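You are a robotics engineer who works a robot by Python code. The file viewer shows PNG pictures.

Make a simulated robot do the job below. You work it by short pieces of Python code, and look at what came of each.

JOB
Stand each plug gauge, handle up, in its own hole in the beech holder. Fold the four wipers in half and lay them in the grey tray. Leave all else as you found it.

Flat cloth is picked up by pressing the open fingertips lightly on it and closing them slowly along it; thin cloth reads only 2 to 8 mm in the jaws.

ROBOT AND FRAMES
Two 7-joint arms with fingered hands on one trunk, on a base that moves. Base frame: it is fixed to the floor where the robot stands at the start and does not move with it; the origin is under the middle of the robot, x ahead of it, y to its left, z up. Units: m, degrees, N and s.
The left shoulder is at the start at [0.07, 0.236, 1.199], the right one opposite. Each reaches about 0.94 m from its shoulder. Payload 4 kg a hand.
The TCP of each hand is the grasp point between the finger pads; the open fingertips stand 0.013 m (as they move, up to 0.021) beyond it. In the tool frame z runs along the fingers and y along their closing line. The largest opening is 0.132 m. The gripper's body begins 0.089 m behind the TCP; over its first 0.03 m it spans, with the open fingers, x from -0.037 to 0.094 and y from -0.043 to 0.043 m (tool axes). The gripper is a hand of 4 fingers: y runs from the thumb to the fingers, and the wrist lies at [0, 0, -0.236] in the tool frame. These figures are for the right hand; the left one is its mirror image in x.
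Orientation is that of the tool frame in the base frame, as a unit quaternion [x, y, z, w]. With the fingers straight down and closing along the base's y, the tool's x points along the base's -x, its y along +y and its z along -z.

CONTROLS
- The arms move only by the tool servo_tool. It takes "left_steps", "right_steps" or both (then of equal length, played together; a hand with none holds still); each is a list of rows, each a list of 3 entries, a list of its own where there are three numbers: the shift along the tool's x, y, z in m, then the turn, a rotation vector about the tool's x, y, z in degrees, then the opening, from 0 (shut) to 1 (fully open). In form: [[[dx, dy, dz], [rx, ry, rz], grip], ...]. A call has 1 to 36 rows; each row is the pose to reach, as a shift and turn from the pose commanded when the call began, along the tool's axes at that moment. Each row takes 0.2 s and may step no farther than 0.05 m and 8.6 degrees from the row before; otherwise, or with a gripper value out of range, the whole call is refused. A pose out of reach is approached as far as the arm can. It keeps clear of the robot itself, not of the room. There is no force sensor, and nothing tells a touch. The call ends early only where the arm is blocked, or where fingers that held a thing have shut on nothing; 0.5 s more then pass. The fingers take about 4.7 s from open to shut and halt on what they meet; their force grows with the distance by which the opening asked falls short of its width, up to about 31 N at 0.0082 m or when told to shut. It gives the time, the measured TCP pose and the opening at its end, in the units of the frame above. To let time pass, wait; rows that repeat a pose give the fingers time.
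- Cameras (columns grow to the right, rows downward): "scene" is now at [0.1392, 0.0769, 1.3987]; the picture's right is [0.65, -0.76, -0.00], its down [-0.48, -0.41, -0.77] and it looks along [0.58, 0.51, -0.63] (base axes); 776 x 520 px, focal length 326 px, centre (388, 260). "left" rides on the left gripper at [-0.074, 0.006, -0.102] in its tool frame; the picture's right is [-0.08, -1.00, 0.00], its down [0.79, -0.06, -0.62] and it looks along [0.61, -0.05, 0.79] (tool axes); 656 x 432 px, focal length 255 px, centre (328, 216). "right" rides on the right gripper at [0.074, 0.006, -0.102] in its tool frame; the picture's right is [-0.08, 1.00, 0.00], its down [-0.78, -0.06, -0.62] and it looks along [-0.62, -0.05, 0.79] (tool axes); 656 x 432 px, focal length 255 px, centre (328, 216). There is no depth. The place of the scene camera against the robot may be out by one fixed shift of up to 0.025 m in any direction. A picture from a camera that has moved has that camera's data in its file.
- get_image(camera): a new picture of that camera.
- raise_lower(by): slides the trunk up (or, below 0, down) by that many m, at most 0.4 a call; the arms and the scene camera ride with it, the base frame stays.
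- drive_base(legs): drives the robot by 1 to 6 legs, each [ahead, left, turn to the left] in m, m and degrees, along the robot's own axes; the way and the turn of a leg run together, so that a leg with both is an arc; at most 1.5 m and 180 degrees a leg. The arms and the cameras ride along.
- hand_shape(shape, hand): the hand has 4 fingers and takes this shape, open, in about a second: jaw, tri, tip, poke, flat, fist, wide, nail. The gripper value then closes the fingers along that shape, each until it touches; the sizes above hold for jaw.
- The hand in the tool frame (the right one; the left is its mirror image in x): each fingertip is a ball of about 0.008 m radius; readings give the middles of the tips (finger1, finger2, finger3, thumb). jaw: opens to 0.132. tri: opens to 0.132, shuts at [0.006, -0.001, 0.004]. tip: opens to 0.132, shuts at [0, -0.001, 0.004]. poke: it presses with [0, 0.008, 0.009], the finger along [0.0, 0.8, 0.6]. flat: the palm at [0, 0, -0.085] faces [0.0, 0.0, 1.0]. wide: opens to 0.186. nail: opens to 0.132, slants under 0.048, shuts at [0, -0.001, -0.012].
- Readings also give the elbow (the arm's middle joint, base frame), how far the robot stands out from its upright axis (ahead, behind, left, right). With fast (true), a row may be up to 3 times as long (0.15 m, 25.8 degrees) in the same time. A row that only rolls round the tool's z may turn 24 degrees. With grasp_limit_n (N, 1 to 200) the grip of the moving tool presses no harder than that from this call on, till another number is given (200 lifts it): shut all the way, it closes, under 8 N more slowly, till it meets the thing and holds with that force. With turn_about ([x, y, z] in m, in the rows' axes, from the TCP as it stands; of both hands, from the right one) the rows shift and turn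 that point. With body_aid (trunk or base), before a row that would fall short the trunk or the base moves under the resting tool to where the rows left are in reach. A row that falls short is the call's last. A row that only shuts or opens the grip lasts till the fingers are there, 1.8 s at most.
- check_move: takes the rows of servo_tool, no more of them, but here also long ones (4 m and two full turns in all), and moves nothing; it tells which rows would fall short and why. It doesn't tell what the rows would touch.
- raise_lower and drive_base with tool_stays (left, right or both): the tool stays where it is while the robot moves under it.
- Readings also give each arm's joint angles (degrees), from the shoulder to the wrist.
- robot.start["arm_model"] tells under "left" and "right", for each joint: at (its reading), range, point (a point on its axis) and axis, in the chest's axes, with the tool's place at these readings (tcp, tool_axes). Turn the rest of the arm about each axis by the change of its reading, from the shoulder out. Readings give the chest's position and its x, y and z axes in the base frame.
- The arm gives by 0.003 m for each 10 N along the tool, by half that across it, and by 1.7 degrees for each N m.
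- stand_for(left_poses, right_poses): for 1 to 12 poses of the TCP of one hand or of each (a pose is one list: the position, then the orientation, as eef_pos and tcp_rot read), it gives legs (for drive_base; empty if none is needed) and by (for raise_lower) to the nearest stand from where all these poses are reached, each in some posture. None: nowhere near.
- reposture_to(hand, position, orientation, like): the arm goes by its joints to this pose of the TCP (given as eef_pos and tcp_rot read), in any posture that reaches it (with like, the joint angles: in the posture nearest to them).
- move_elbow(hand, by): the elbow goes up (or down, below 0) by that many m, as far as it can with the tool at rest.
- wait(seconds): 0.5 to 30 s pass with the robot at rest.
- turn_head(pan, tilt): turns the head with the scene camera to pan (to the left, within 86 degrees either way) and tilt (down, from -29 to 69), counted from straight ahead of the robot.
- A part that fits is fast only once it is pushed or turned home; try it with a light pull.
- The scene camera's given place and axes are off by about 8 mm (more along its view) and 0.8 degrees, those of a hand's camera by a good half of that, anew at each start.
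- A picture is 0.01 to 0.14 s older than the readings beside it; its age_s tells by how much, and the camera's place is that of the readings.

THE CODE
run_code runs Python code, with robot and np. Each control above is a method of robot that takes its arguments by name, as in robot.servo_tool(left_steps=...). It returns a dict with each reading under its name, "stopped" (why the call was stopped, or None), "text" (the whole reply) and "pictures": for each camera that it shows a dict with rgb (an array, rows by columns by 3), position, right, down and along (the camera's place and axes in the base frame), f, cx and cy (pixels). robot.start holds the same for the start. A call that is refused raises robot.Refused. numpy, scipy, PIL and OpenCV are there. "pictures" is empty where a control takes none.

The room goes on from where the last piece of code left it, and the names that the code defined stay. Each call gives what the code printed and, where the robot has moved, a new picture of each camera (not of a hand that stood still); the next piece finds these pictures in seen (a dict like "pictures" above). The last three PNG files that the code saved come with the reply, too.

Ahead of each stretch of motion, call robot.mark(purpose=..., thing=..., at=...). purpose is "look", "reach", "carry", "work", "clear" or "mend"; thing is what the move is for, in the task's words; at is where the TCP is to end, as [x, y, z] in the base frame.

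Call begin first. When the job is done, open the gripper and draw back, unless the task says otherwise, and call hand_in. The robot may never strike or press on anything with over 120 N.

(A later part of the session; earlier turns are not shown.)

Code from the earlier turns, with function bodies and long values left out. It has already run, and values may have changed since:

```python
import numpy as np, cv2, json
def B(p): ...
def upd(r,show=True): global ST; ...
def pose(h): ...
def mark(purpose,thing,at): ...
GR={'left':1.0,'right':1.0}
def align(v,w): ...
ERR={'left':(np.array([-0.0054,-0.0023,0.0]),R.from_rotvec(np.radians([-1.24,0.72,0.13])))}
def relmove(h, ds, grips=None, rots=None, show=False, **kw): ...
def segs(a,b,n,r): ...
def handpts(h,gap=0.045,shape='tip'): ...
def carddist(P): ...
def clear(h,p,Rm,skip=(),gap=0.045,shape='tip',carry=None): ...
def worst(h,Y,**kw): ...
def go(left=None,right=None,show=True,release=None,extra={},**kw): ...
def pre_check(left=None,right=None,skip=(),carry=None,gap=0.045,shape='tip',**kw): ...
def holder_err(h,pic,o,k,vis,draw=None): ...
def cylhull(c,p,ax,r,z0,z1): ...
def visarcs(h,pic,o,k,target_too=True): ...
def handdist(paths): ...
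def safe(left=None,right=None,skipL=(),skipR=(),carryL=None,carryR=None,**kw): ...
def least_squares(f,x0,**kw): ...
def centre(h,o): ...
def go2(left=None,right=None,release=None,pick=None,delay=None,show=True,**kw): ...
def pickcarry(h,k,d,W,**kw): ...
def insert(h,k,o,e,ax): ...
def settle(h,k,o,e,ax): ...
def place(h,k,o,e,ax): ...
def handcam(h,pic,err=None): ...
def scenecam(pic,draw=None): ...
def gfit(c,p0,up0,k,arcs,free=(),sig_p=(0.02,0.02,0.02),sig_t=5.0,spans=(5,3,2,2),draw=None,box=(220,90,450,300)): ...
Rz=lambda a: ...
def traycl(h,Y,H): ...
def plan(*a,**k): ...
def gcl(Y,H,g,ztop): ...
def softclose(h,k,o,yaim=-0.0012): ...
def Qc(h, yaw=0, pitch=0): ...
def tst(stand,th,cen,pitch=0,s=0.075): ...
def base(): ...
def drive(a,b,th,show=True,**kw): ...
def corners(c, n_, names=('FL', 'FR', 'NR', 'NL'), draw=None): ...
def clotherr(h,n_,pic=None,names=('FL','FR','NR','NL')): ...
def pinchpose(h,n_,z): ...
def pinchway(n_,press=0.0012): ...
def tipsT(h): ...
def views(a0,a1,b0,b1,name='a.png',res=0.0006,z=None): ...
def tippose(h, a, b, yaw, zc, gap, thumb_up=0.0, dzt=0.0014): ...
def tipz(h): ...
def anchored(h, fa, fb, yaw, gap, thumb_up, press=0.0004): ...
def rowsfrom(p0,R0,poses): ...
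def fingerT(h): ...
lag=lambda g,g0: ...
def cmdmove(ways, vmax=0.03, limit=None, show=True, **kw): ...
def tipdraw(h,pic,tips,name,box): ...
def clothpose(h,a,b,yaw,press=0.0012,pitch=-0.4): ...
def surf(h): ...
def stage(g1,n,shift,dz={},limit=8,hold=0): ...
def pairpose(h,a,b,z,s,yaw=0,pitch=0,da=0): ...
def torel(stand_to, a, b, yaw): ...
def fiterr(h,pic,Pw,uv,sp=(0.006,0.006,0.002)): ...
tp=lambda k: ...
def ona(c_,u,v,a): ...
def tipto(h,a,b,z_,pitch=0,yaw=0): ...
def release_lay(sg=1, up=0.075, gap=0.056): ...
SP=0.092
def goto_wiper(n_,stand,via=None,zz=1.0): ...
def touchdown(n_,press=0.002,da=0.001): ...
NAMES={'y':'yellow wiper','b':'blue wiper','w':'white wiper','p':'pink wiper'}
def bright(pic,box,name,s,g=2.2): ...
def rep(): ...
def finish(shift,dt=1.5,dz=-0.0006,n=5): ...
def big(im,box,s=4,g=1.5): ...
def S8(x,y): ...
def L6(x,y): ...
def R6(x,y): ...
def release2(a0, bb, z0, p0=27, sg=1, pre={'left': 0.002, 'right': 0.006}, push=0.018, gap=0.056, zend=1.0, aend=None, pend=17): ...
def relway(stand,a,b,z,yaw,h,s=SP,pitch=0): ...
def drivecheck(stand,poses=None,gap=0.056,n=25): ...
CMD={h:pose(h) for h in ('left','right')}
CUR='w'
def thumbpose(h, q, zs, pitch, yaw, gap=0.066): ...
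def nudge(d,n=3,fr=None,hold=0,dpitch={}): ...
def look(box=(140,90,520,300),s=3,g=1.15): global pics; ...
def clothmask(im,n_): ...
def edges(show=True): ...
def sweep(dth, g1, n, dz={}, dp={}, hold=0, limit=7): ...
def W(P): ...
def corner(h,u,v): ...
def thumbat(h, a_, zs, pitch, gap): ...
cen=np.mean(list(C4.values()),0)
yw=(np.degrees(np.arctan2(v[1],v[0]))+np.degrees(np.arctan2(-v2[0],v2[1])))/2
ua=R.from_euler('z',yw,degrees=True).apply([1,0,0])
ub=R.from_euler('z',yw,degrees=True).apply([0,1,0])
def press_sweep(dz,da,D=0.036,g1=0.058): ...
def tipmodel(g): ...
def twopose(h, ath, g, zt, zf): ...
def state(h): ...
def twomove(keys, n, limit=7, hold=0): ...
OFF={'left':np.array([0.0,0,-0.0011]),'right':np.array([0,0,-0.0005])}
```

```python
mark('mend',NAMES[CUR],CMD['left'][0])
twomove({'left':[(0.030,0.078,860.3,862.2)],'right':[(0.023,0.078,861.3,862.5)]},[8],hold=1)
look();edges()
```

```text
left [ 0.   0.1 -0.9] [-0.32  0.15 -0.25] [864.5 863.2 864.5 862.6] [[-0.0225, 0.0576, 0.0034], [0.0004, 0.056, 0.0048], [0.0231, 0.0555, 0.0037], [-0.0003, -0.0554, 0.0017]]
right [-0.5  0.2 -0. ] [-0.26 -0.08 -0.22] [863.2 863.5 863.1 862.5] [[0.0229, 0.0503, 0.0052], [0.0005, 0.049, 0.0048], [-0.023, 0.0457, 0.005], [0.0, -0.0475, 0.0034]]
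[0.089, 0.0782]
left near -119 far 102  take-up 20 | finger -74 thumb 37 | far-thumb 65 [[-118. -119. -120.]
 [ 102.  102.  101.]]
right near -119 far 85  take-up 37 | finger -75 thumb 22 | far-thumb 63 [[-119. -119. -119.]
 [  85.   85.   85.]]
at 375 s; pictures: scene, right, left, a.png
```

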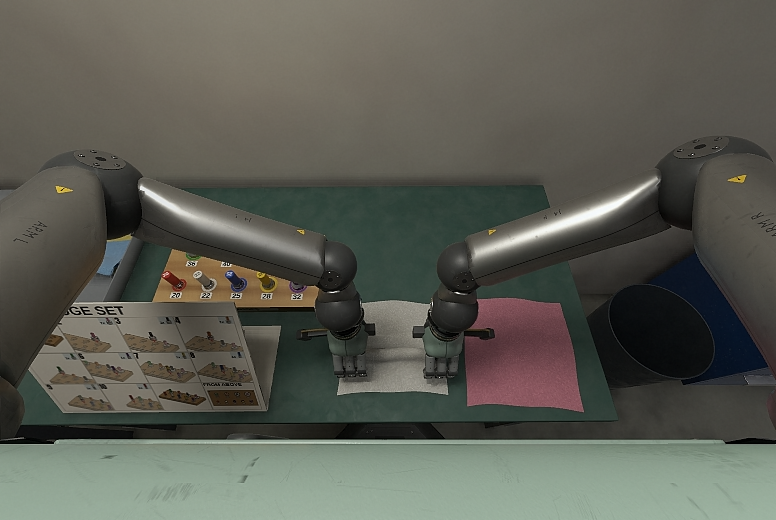

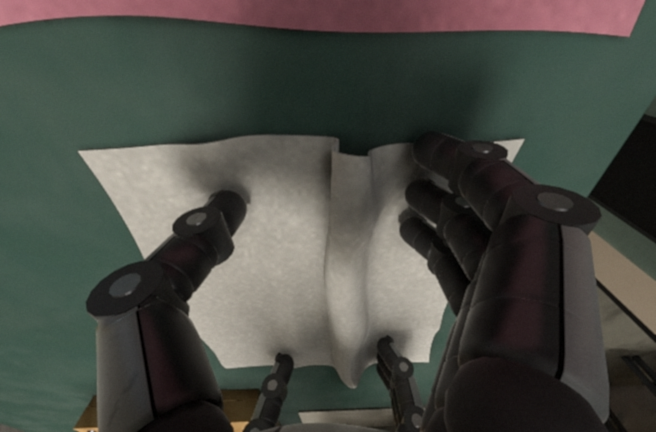

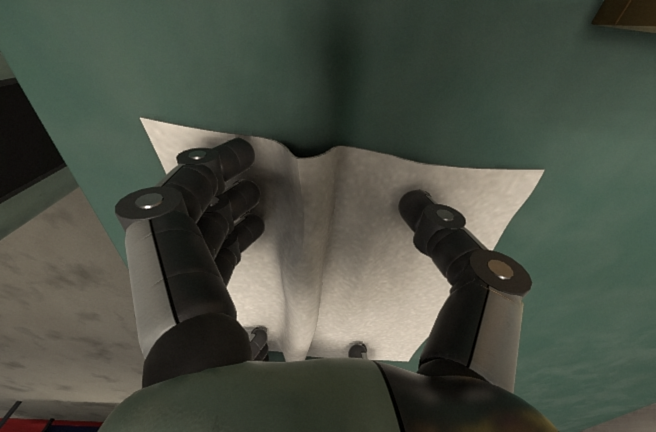

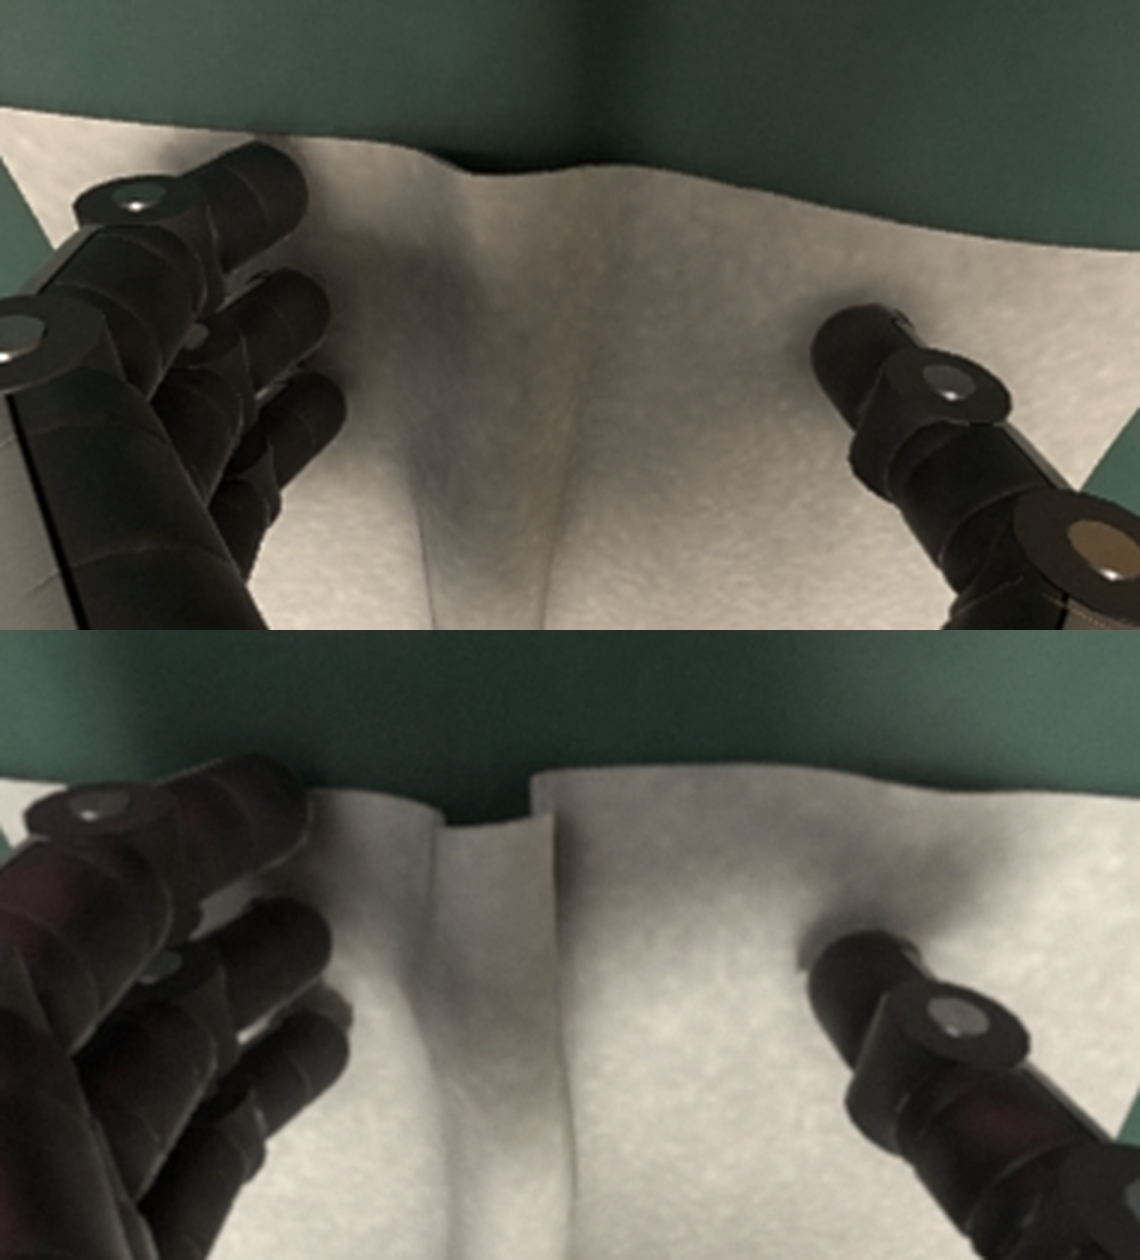

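```python
twomove({'left':[(0.031,0.078,862.5,864.5),(0.030,0.072,868,873),(0.028,0.052,868,874)],'right':[(0.024,0.080,860.6,862.0),(0.031,0.092,860.6,862.0),(0.039,0.106,860.6,862.0)]},[1,2,3],hold=1)
look();edges()
```

```text
left [ 1.  -0.1 -0.8] [-0.2   0.08 -0.18] [875.3 875.1 874.  869.5] [[-0.0233, 0.035, 0.004], [-0.0005, 0.0367, 0.0044], [0.023, 0.0343, 0.0054], [0.0007, -0.0359, 0.0024]]
right [ 0.1  0.1 -0.5] [-0.23  0.25 -0.22] [862.8 862.4 863.2 861.5] [[0.0233, 0.0614, 0.0053], [-0.0003, 0.0607, 0.0056], [-0.0227, 0.0616, 0.0047], [0.0002, -0.0691, 0.0027]]
[0.0531, 0.1061]
left near -109 far 93  take-up 39 | finger -43 thumb 30 | far-thumb 63 [[-108. -109. -109.]
 [  93.   93.   93.]]
right near -72 far 87  take-up 82 | finger -84 thumb 46 | far-thumb 41 [[-71. -72. -72.]
 [ 87.  87.  87.]]
at 378 s; pictures: scene, right, left, a.png
```

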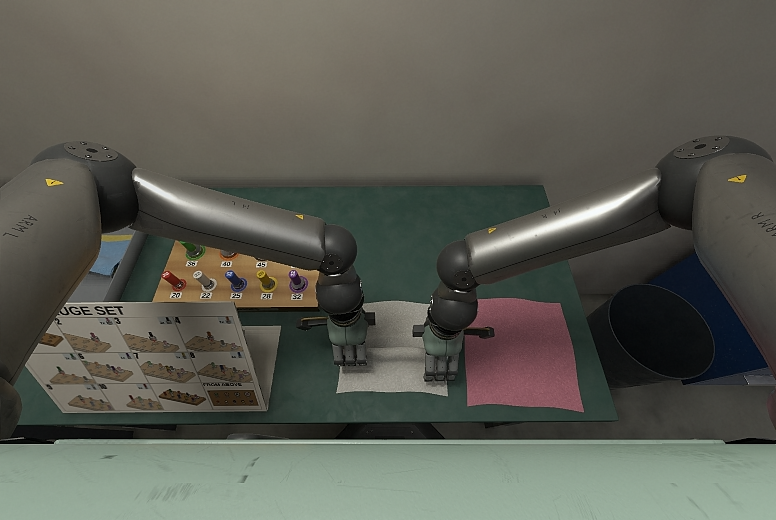

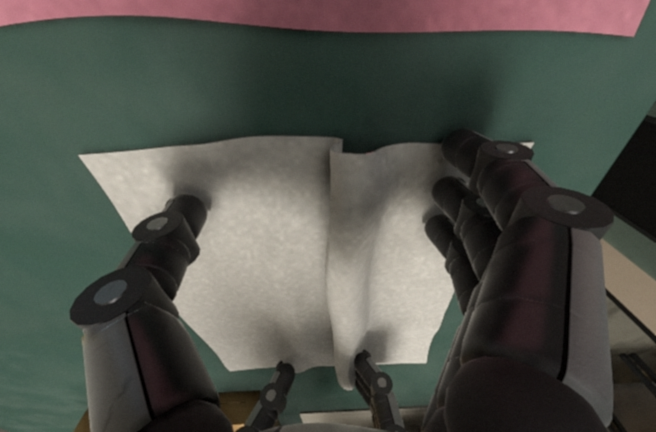

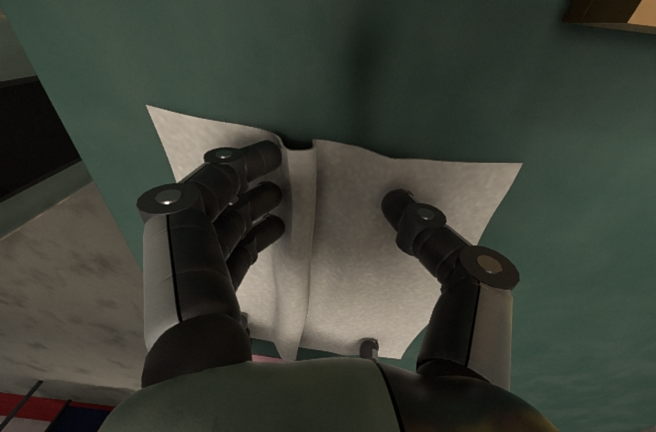

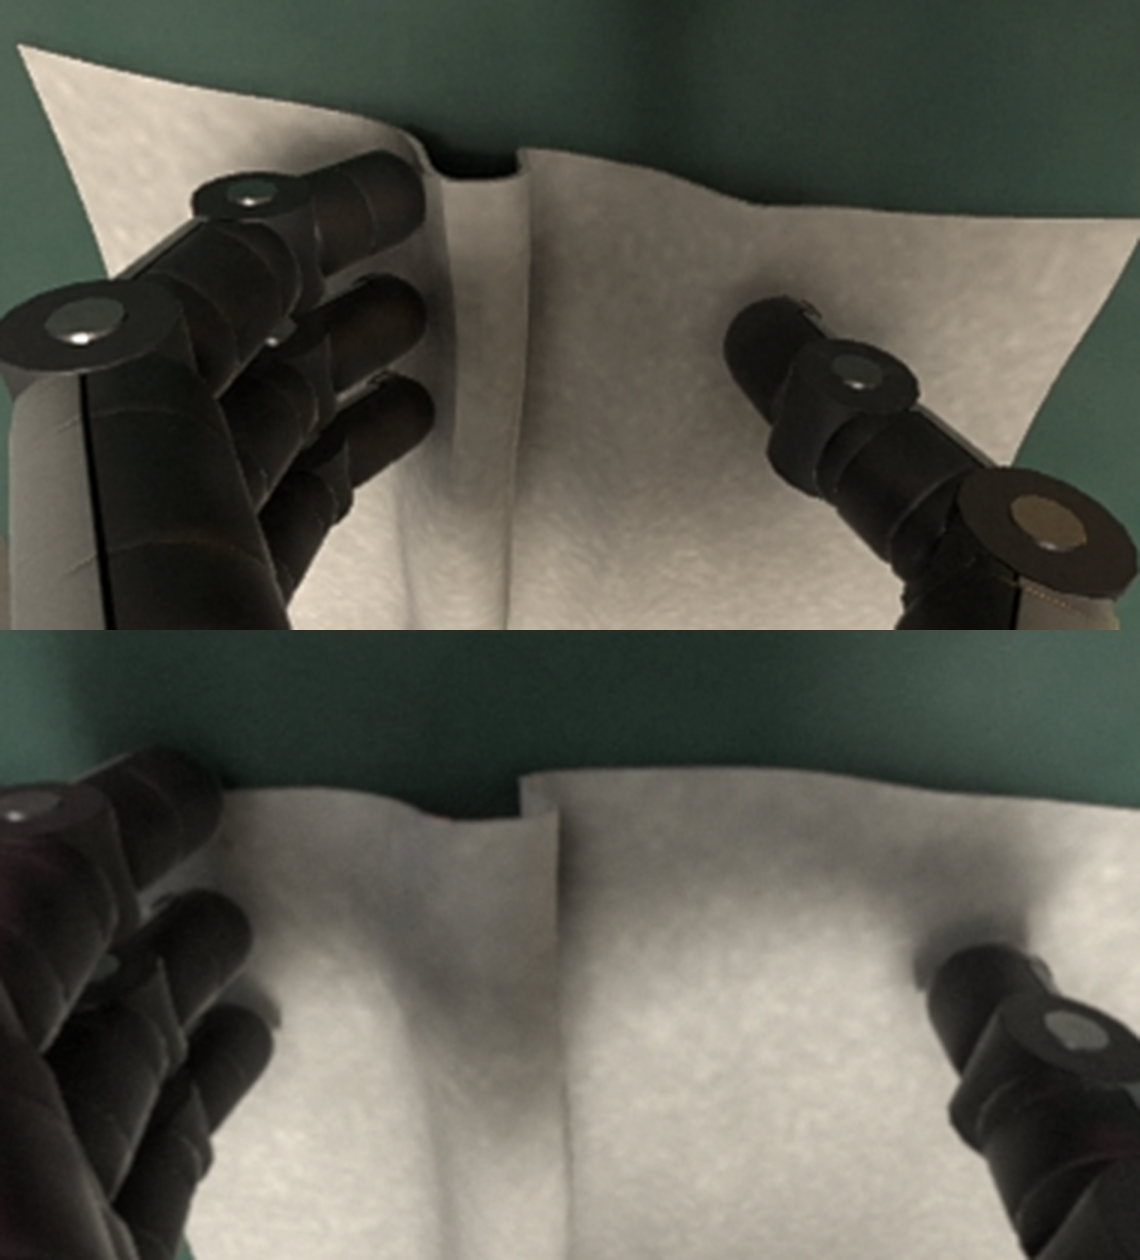

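```python
print(corner('right',534,142))
mark('reach',NAMES[CUR],CMD['left'][0])
twomove({'left':[(0.028,0.052,868,874),(0.014,0.040,868,873),(0.014,0.040,863.5,866),(0.014,0.040,860.6,862.5)],
         'right':[(0.036,0.097,868,871),(0.008,0.047,868,873),(0.008,0.047,864,866),(0.008,0.047,861.1,862.7)]},[2,9,1,2],hold=0)
look();edges()
```

```text
[-121.7 -111.     1. ]
left [ 1.  -0.6  1. ] [-0.45 -0.45  0.07] [864.4 863.9 864.6 863.4] [[-0.0233, 0.0279, 0.0045], [-0.0008, 0.027, 0.0052], [0.0232, 0.028, 0.0047], [0.0, -0.029, 0.0026]]
right [-0.3  1.   0.8] [-0.2   0.07 -0.22] [864.  864.1 863.8 862.6] [[0.0228, 0.0321, 0.005], [0.0001, 0.0319, 0.0048], [-0.0231, 0.032, 0.005], [0.0, -0.0319, 0.0032]]
[0.0403, 0.047]
left near -109 far 93  take-up 39 | finger -41 thumb 15 | far-thumb 78 [[-108. -109. -109.]
 [  93.   93.   93.]]
right near -121 far 87  take-up 33 | finger -57 thumb 7 | far-thumb 80 [[-121. -122. -105.]
 [  87.   87.   87.]]
at 381 s; pictures: scene, right, left, a.png
```

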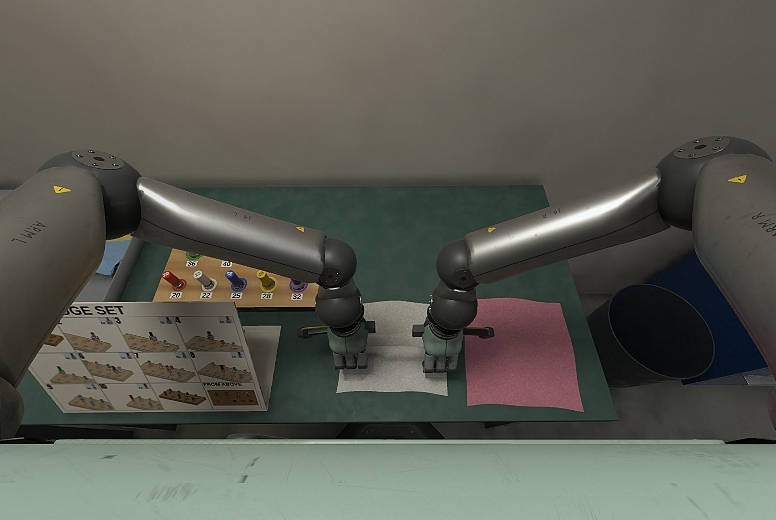

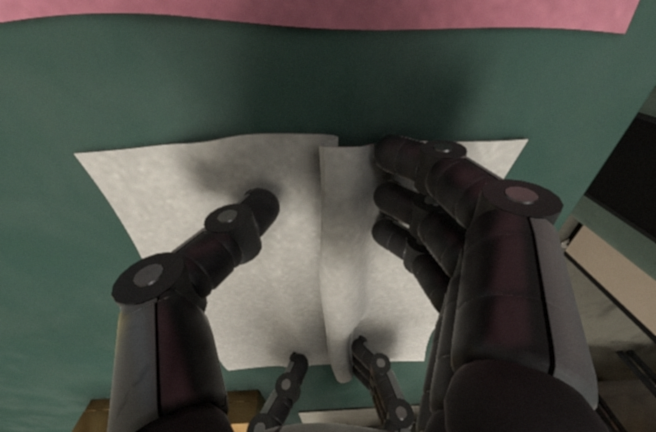

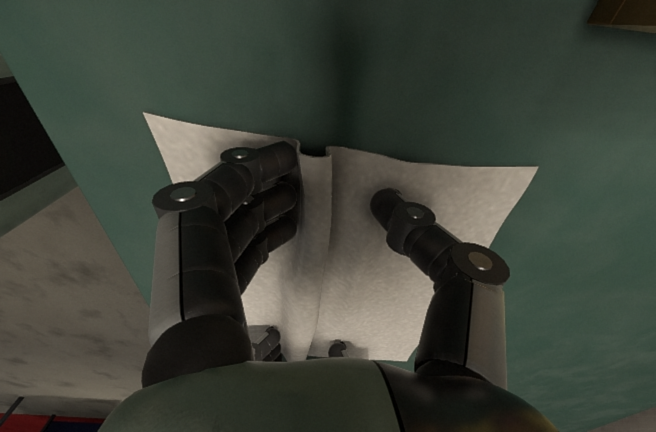

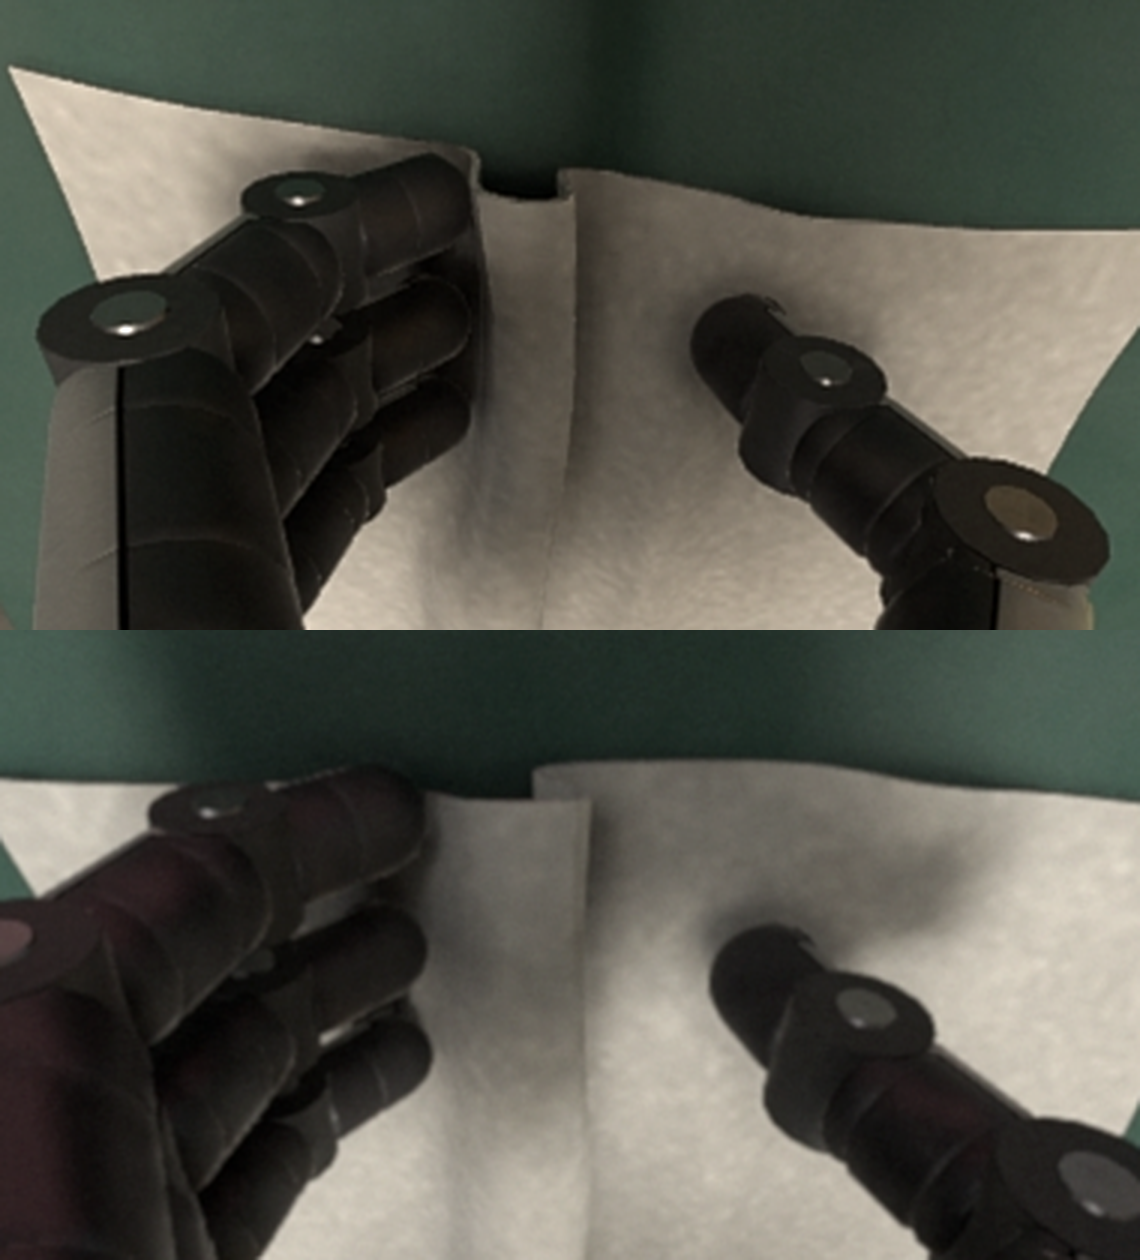

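```python
twomove({'left':[(0.001,0.018,861.0,863.0)],'right':[(-0.010,0.018,861.2,863.0)]},[6],hold=1)
look((200,100,500,300),4);edges()
```

```text
left [ 3.2 -0.7  0.6] [-0.35 -0.37  0.15] [864.6 865.1 865.  863.1] [[-0.0228, 0.0189, 0.0043], [0.0003, 0.0193, 0.0039], [0.0231, 0.0188, 0.0041], [-0.0003, -0.0214, 0.0017]]
right [1.4 1.3 1. ] [ 0.13 -0.48 -0.15] [865.1 865.  864.9 863.2] [[0.0232, 0.0206, 0.0037], [0.0002, 0.0206, 0.0038], [-0.023, 0.0205, 0.004], [0.0006, -0.0203, 0.0017]]
[0.0285, 0.0278]
left near -106 far 84  take-up 50 | finger -34 thumb 7 | far-thumb 77 [[-106. -106. -107.]
 [  84.   84.   84.]]
right near -118 far 73  take-up 50 | finger -48 thumb -7 | far-thumb 79 [[-117. -118. -118.]
 [  73.   73.   72.]]
at 383 s; pictures: scene, right, left, a.png
```

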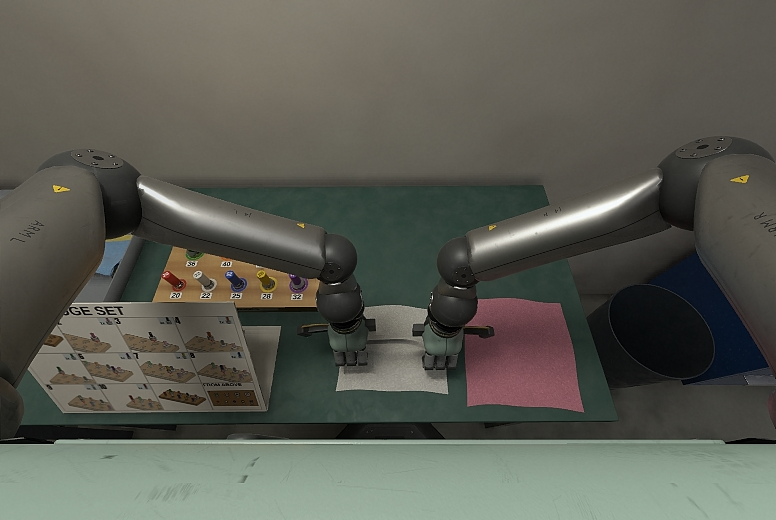

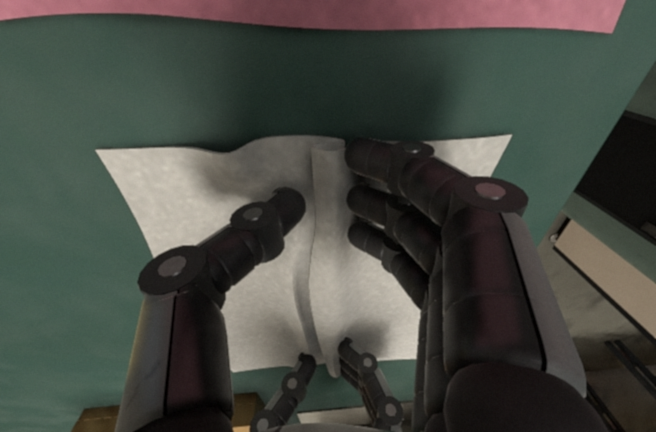

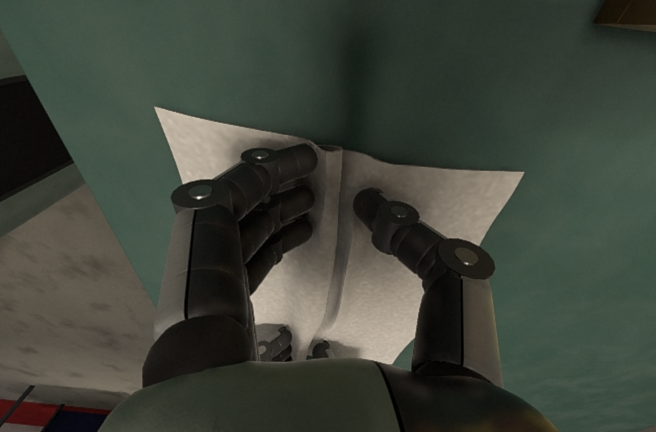

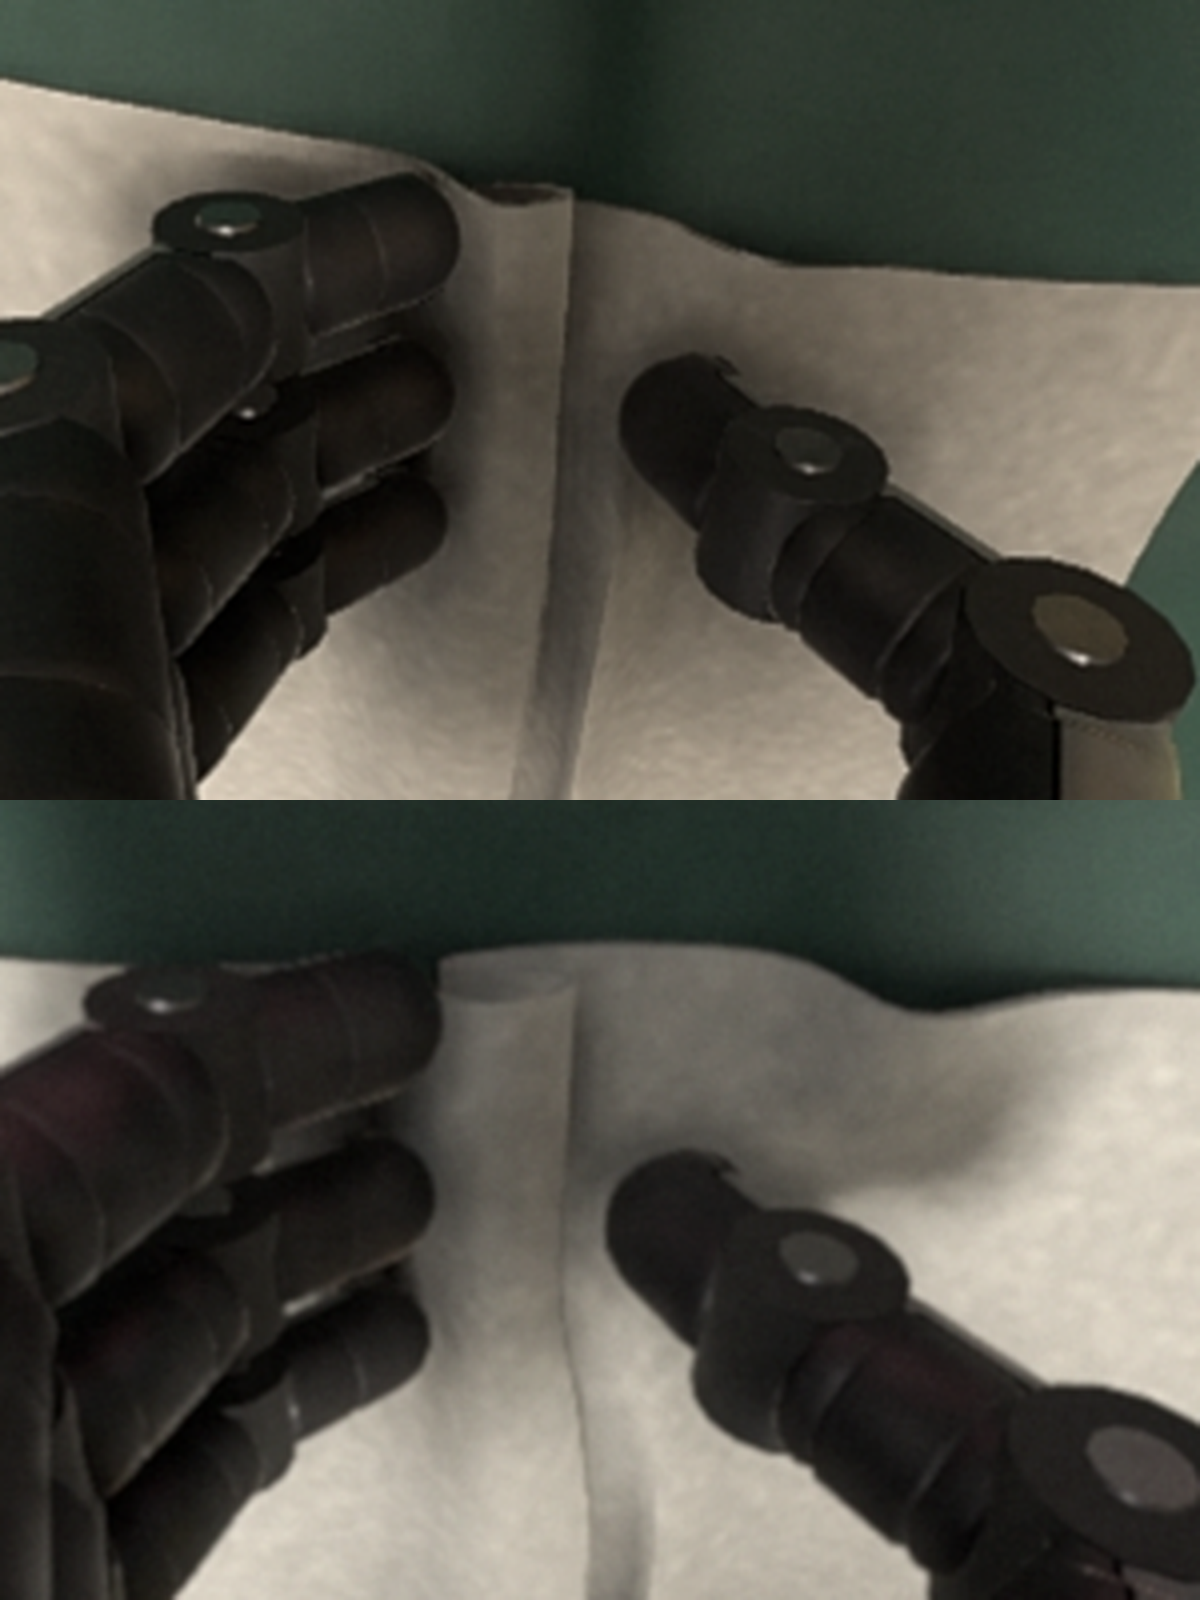

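```python
twomove({'left':[(0.001,0.018,861.5,863.5),(-0.003,0.012,861.5,863.6)],'right':[(-0.010,0.018,861.6,863.4),(-0.015,0.012,861.6,863.6)]},[1,3],hold=1,limit=12)
look((200,100,500,300),4);edges()
```

```text
left [ 1.1 -0.6 -0.1] [-0.28 -0.16  0.06] [864.5 864.8 865.6 862.7] [[-0.023, 0.01, 0.0039], [-0.0001, 0.0101, 0.0037], [0.023, 0.0104, 0.003], [0.0, -0.0098, 0.0022]]
right [0.9 0.8 0.9] [-0.2  -0.29 -0.06] [865.2 864.7 865.  862.9] [[0.0233, 0.0099, 0.0038], [0.0001, 0.0143, 0.0046], [-0.0225, 0.0107, 0.0039], [-0.0006, -0.0125, 0.0023]]
[0.0098, 0.0126]
left near -98 far 78  take-up 65 | finger -28 thumb -8 | far-thumb 85 [[-98. -98. -98.]
 [ 78.  78.  77.]]
right near -112 far 71  take-up 58 | finger -44 thumb -17 | far-thumb 88 [[-111. -112. -112.]
 [  71.   71.   70.]]
at 386 s; pictures: scene, right, left, a.png
```

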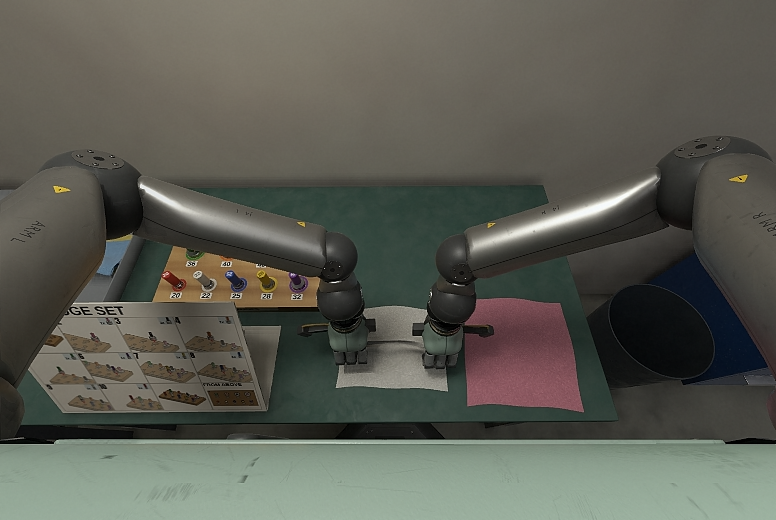

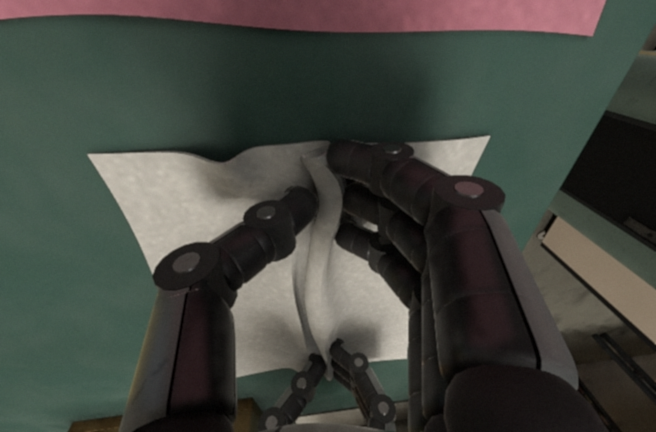

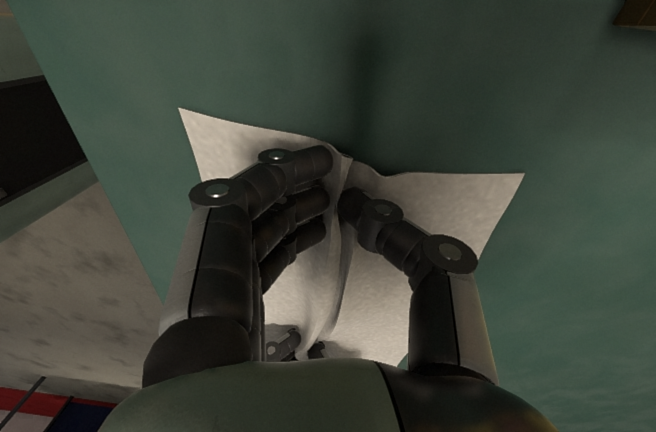

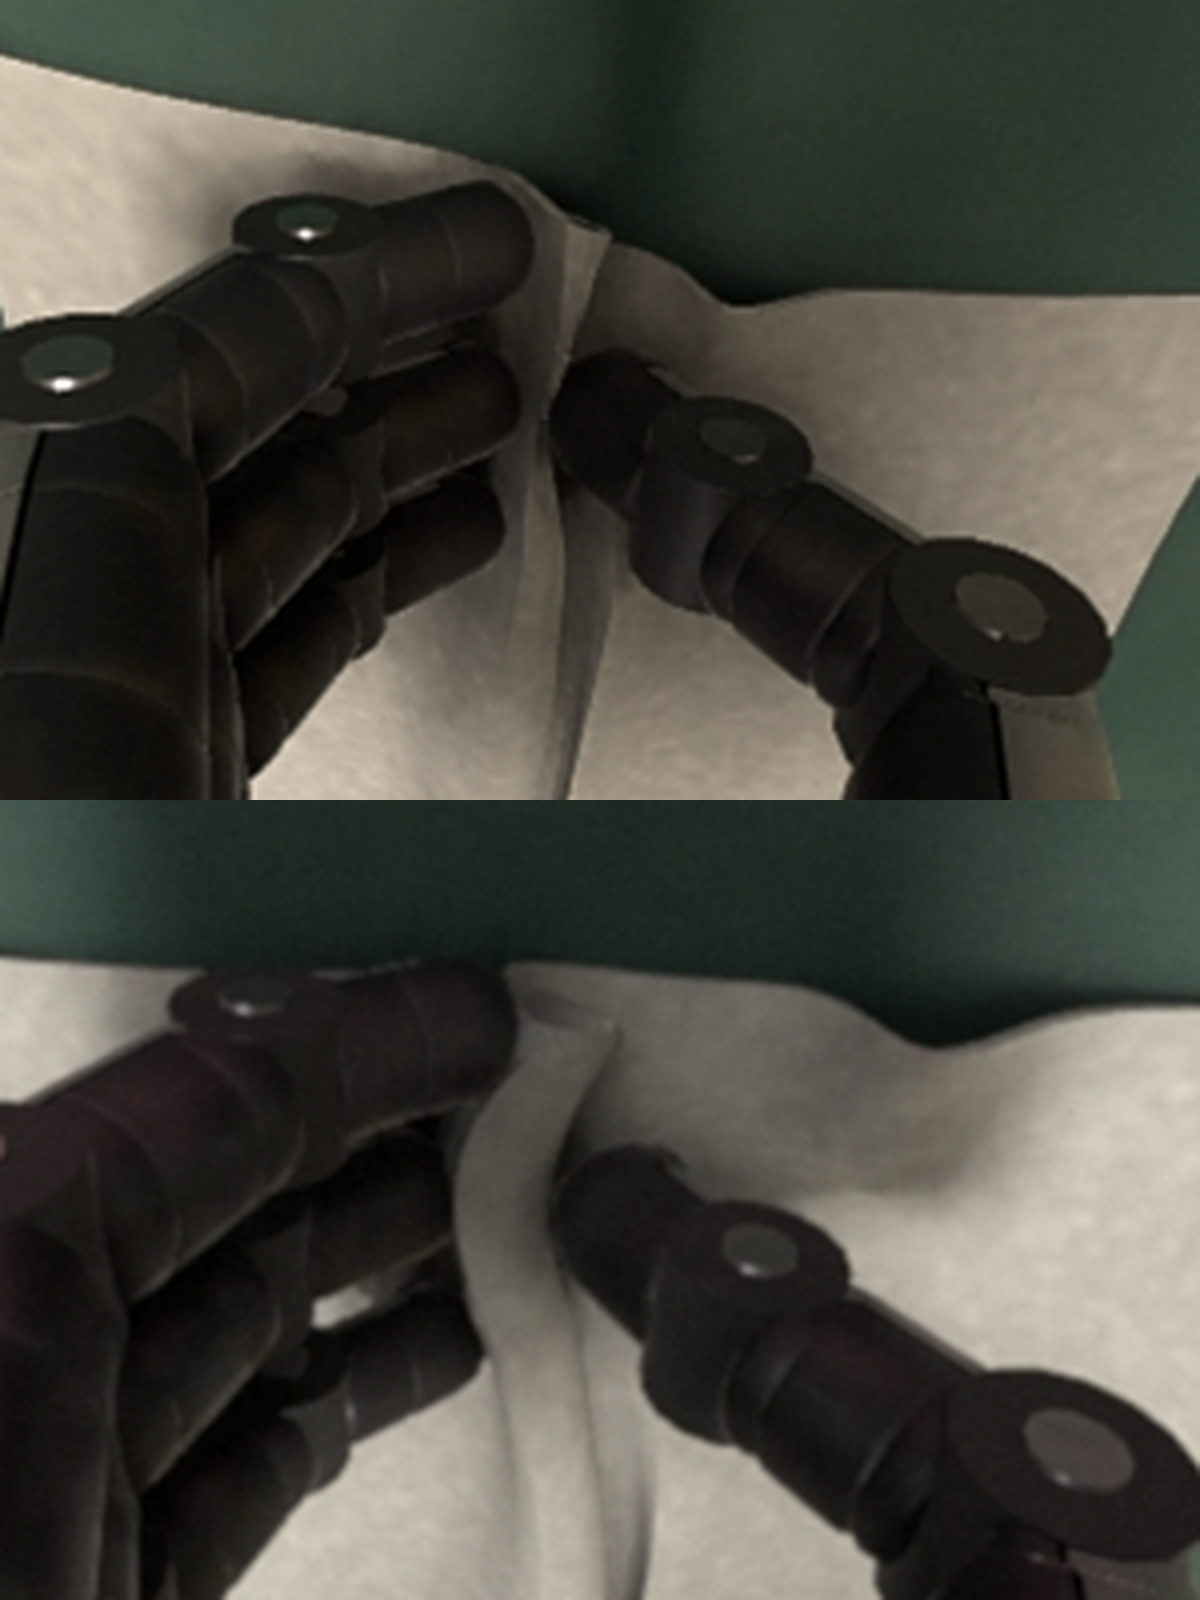

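```python
mark('reach',NAMES[CUR],CMD['left'][0])
st={}
for h in ('left','right'):
    p0,R0=CMD[h];P=[(p0+[0,0,0.0003],R0,0.0)]*3
    st[h+'_steps']=rowsfrom(p0,R0,P);CMD[h]=P[-1][:2];GR[h]=0.0
r=robot.servo_tool(**st,grasp_limit_n=7);upd(r,False);rep();print(r['stopped'],[ST[h+'_finger_gap'] for h in ('left','right')])
look((200,100,500,300),4)
```

```text
left [ 0.7 -0.7 -0.1] [-0.12 -0.18  0.22] [864.9 865.1 864.  863. ] [[-0.0233, 0.0085, 0.0037], [-0.0001, 0.0101, 0.0037], [0.0234, 0.0077, 0.0046], [0.0, -0.0098, 0.0022]]
right [0.8 0.8 1. ] [-0.2  -0.29 -0.06] [865.  864.1 865.4 863.3] [[0.0232, 0.0099, 0.0044], [0.0001, 0.0153, 0.0057], [-0.0225, 0.0107, 0.0039], [-0.0001, -0.013, 0.0022]]
None [0.0067, 0.0106]
at 387 s; pictures: scene, a.png
```

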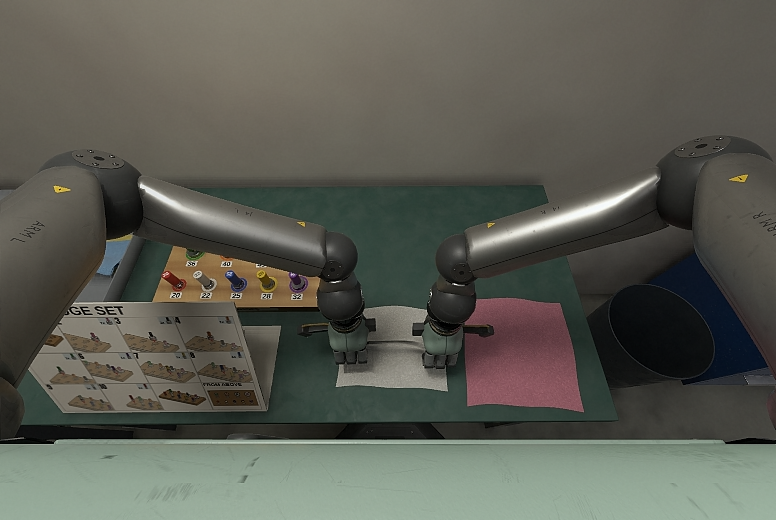

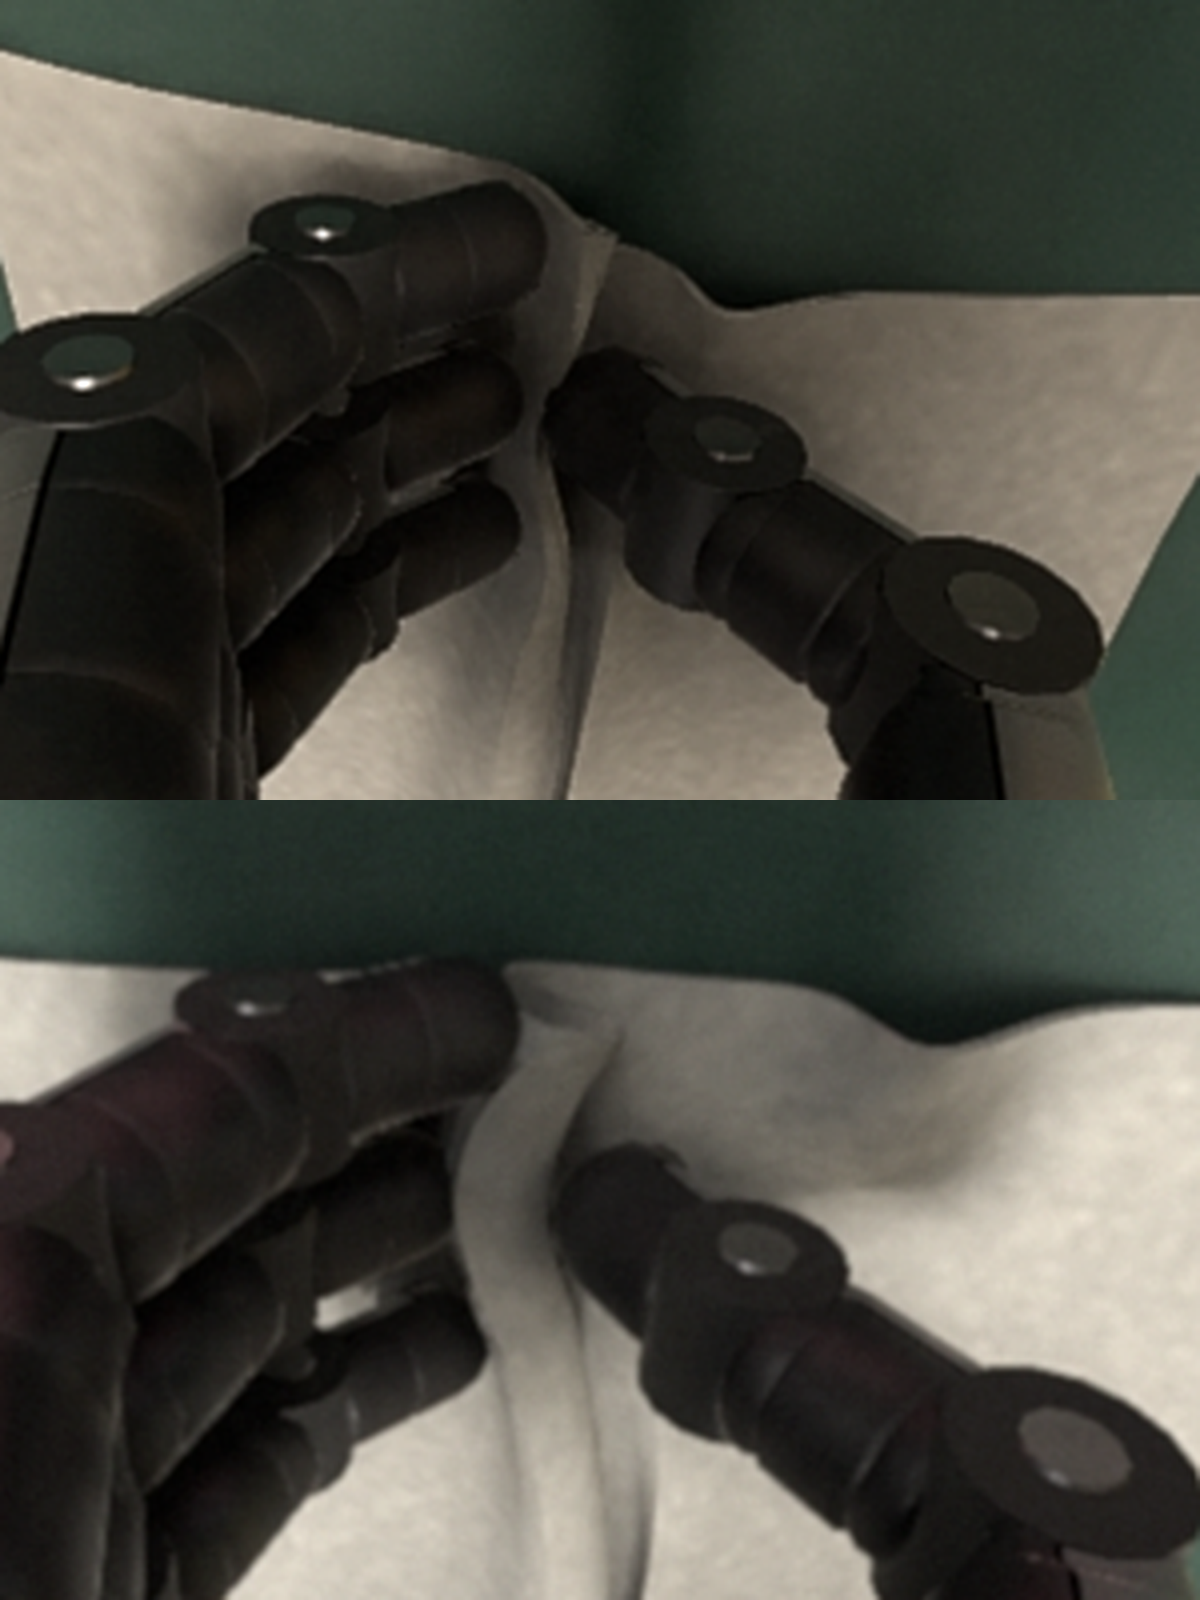

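```python
mark('carry',NAMES[CUR],CMD['left'][0]+[0,0,0.03])
st={}
for h in ('left','right'):
    p0,R0=CMD[h];P=[(p0+[0,0,z_],R0,0.0) for z_ in (0.0015,0.0025,0.004,0.007,0.011,0.016,0.022,0.028,0.034)]
    st[h+'_steps']=rowsfrom(p0,R0,P);CMD[h]=P[-1][:2]
r=robot.servo_tool(**st,grasp_limit_n=7);upd(r,False);rep();print(r['stopped'],[ST[h+'_finger_gap'] for h in ('left','right')])
look((200,80,500,280),4)
```

```text
left [ 0.8 -0.2 -1. ] [-0.21 -0.25  0.13] [896.9 896.7 897.8 896.8] [[-0.0228, 0.0081, 0.0047], [-0.0001, 0.0099, 0.0051], [0.0235, 0.0073, 0.0039], [-0.0001, -0.008, 0.0017]]
right [-0.1  0.5 -0.2] [-0.1  -0.06 -0.06] [897.6 897.2 898.5 898.2] [[0.0229, 0.0068, 0.0043], [-0.0001, 0.0107, 0.005], [-0.0235, 0.0079, 0.0034], [0.0004, -0.0079, 0.0006]]
None [0.005, 0.0054]
at 389 s; pictures: scene, right, left, a.png
```

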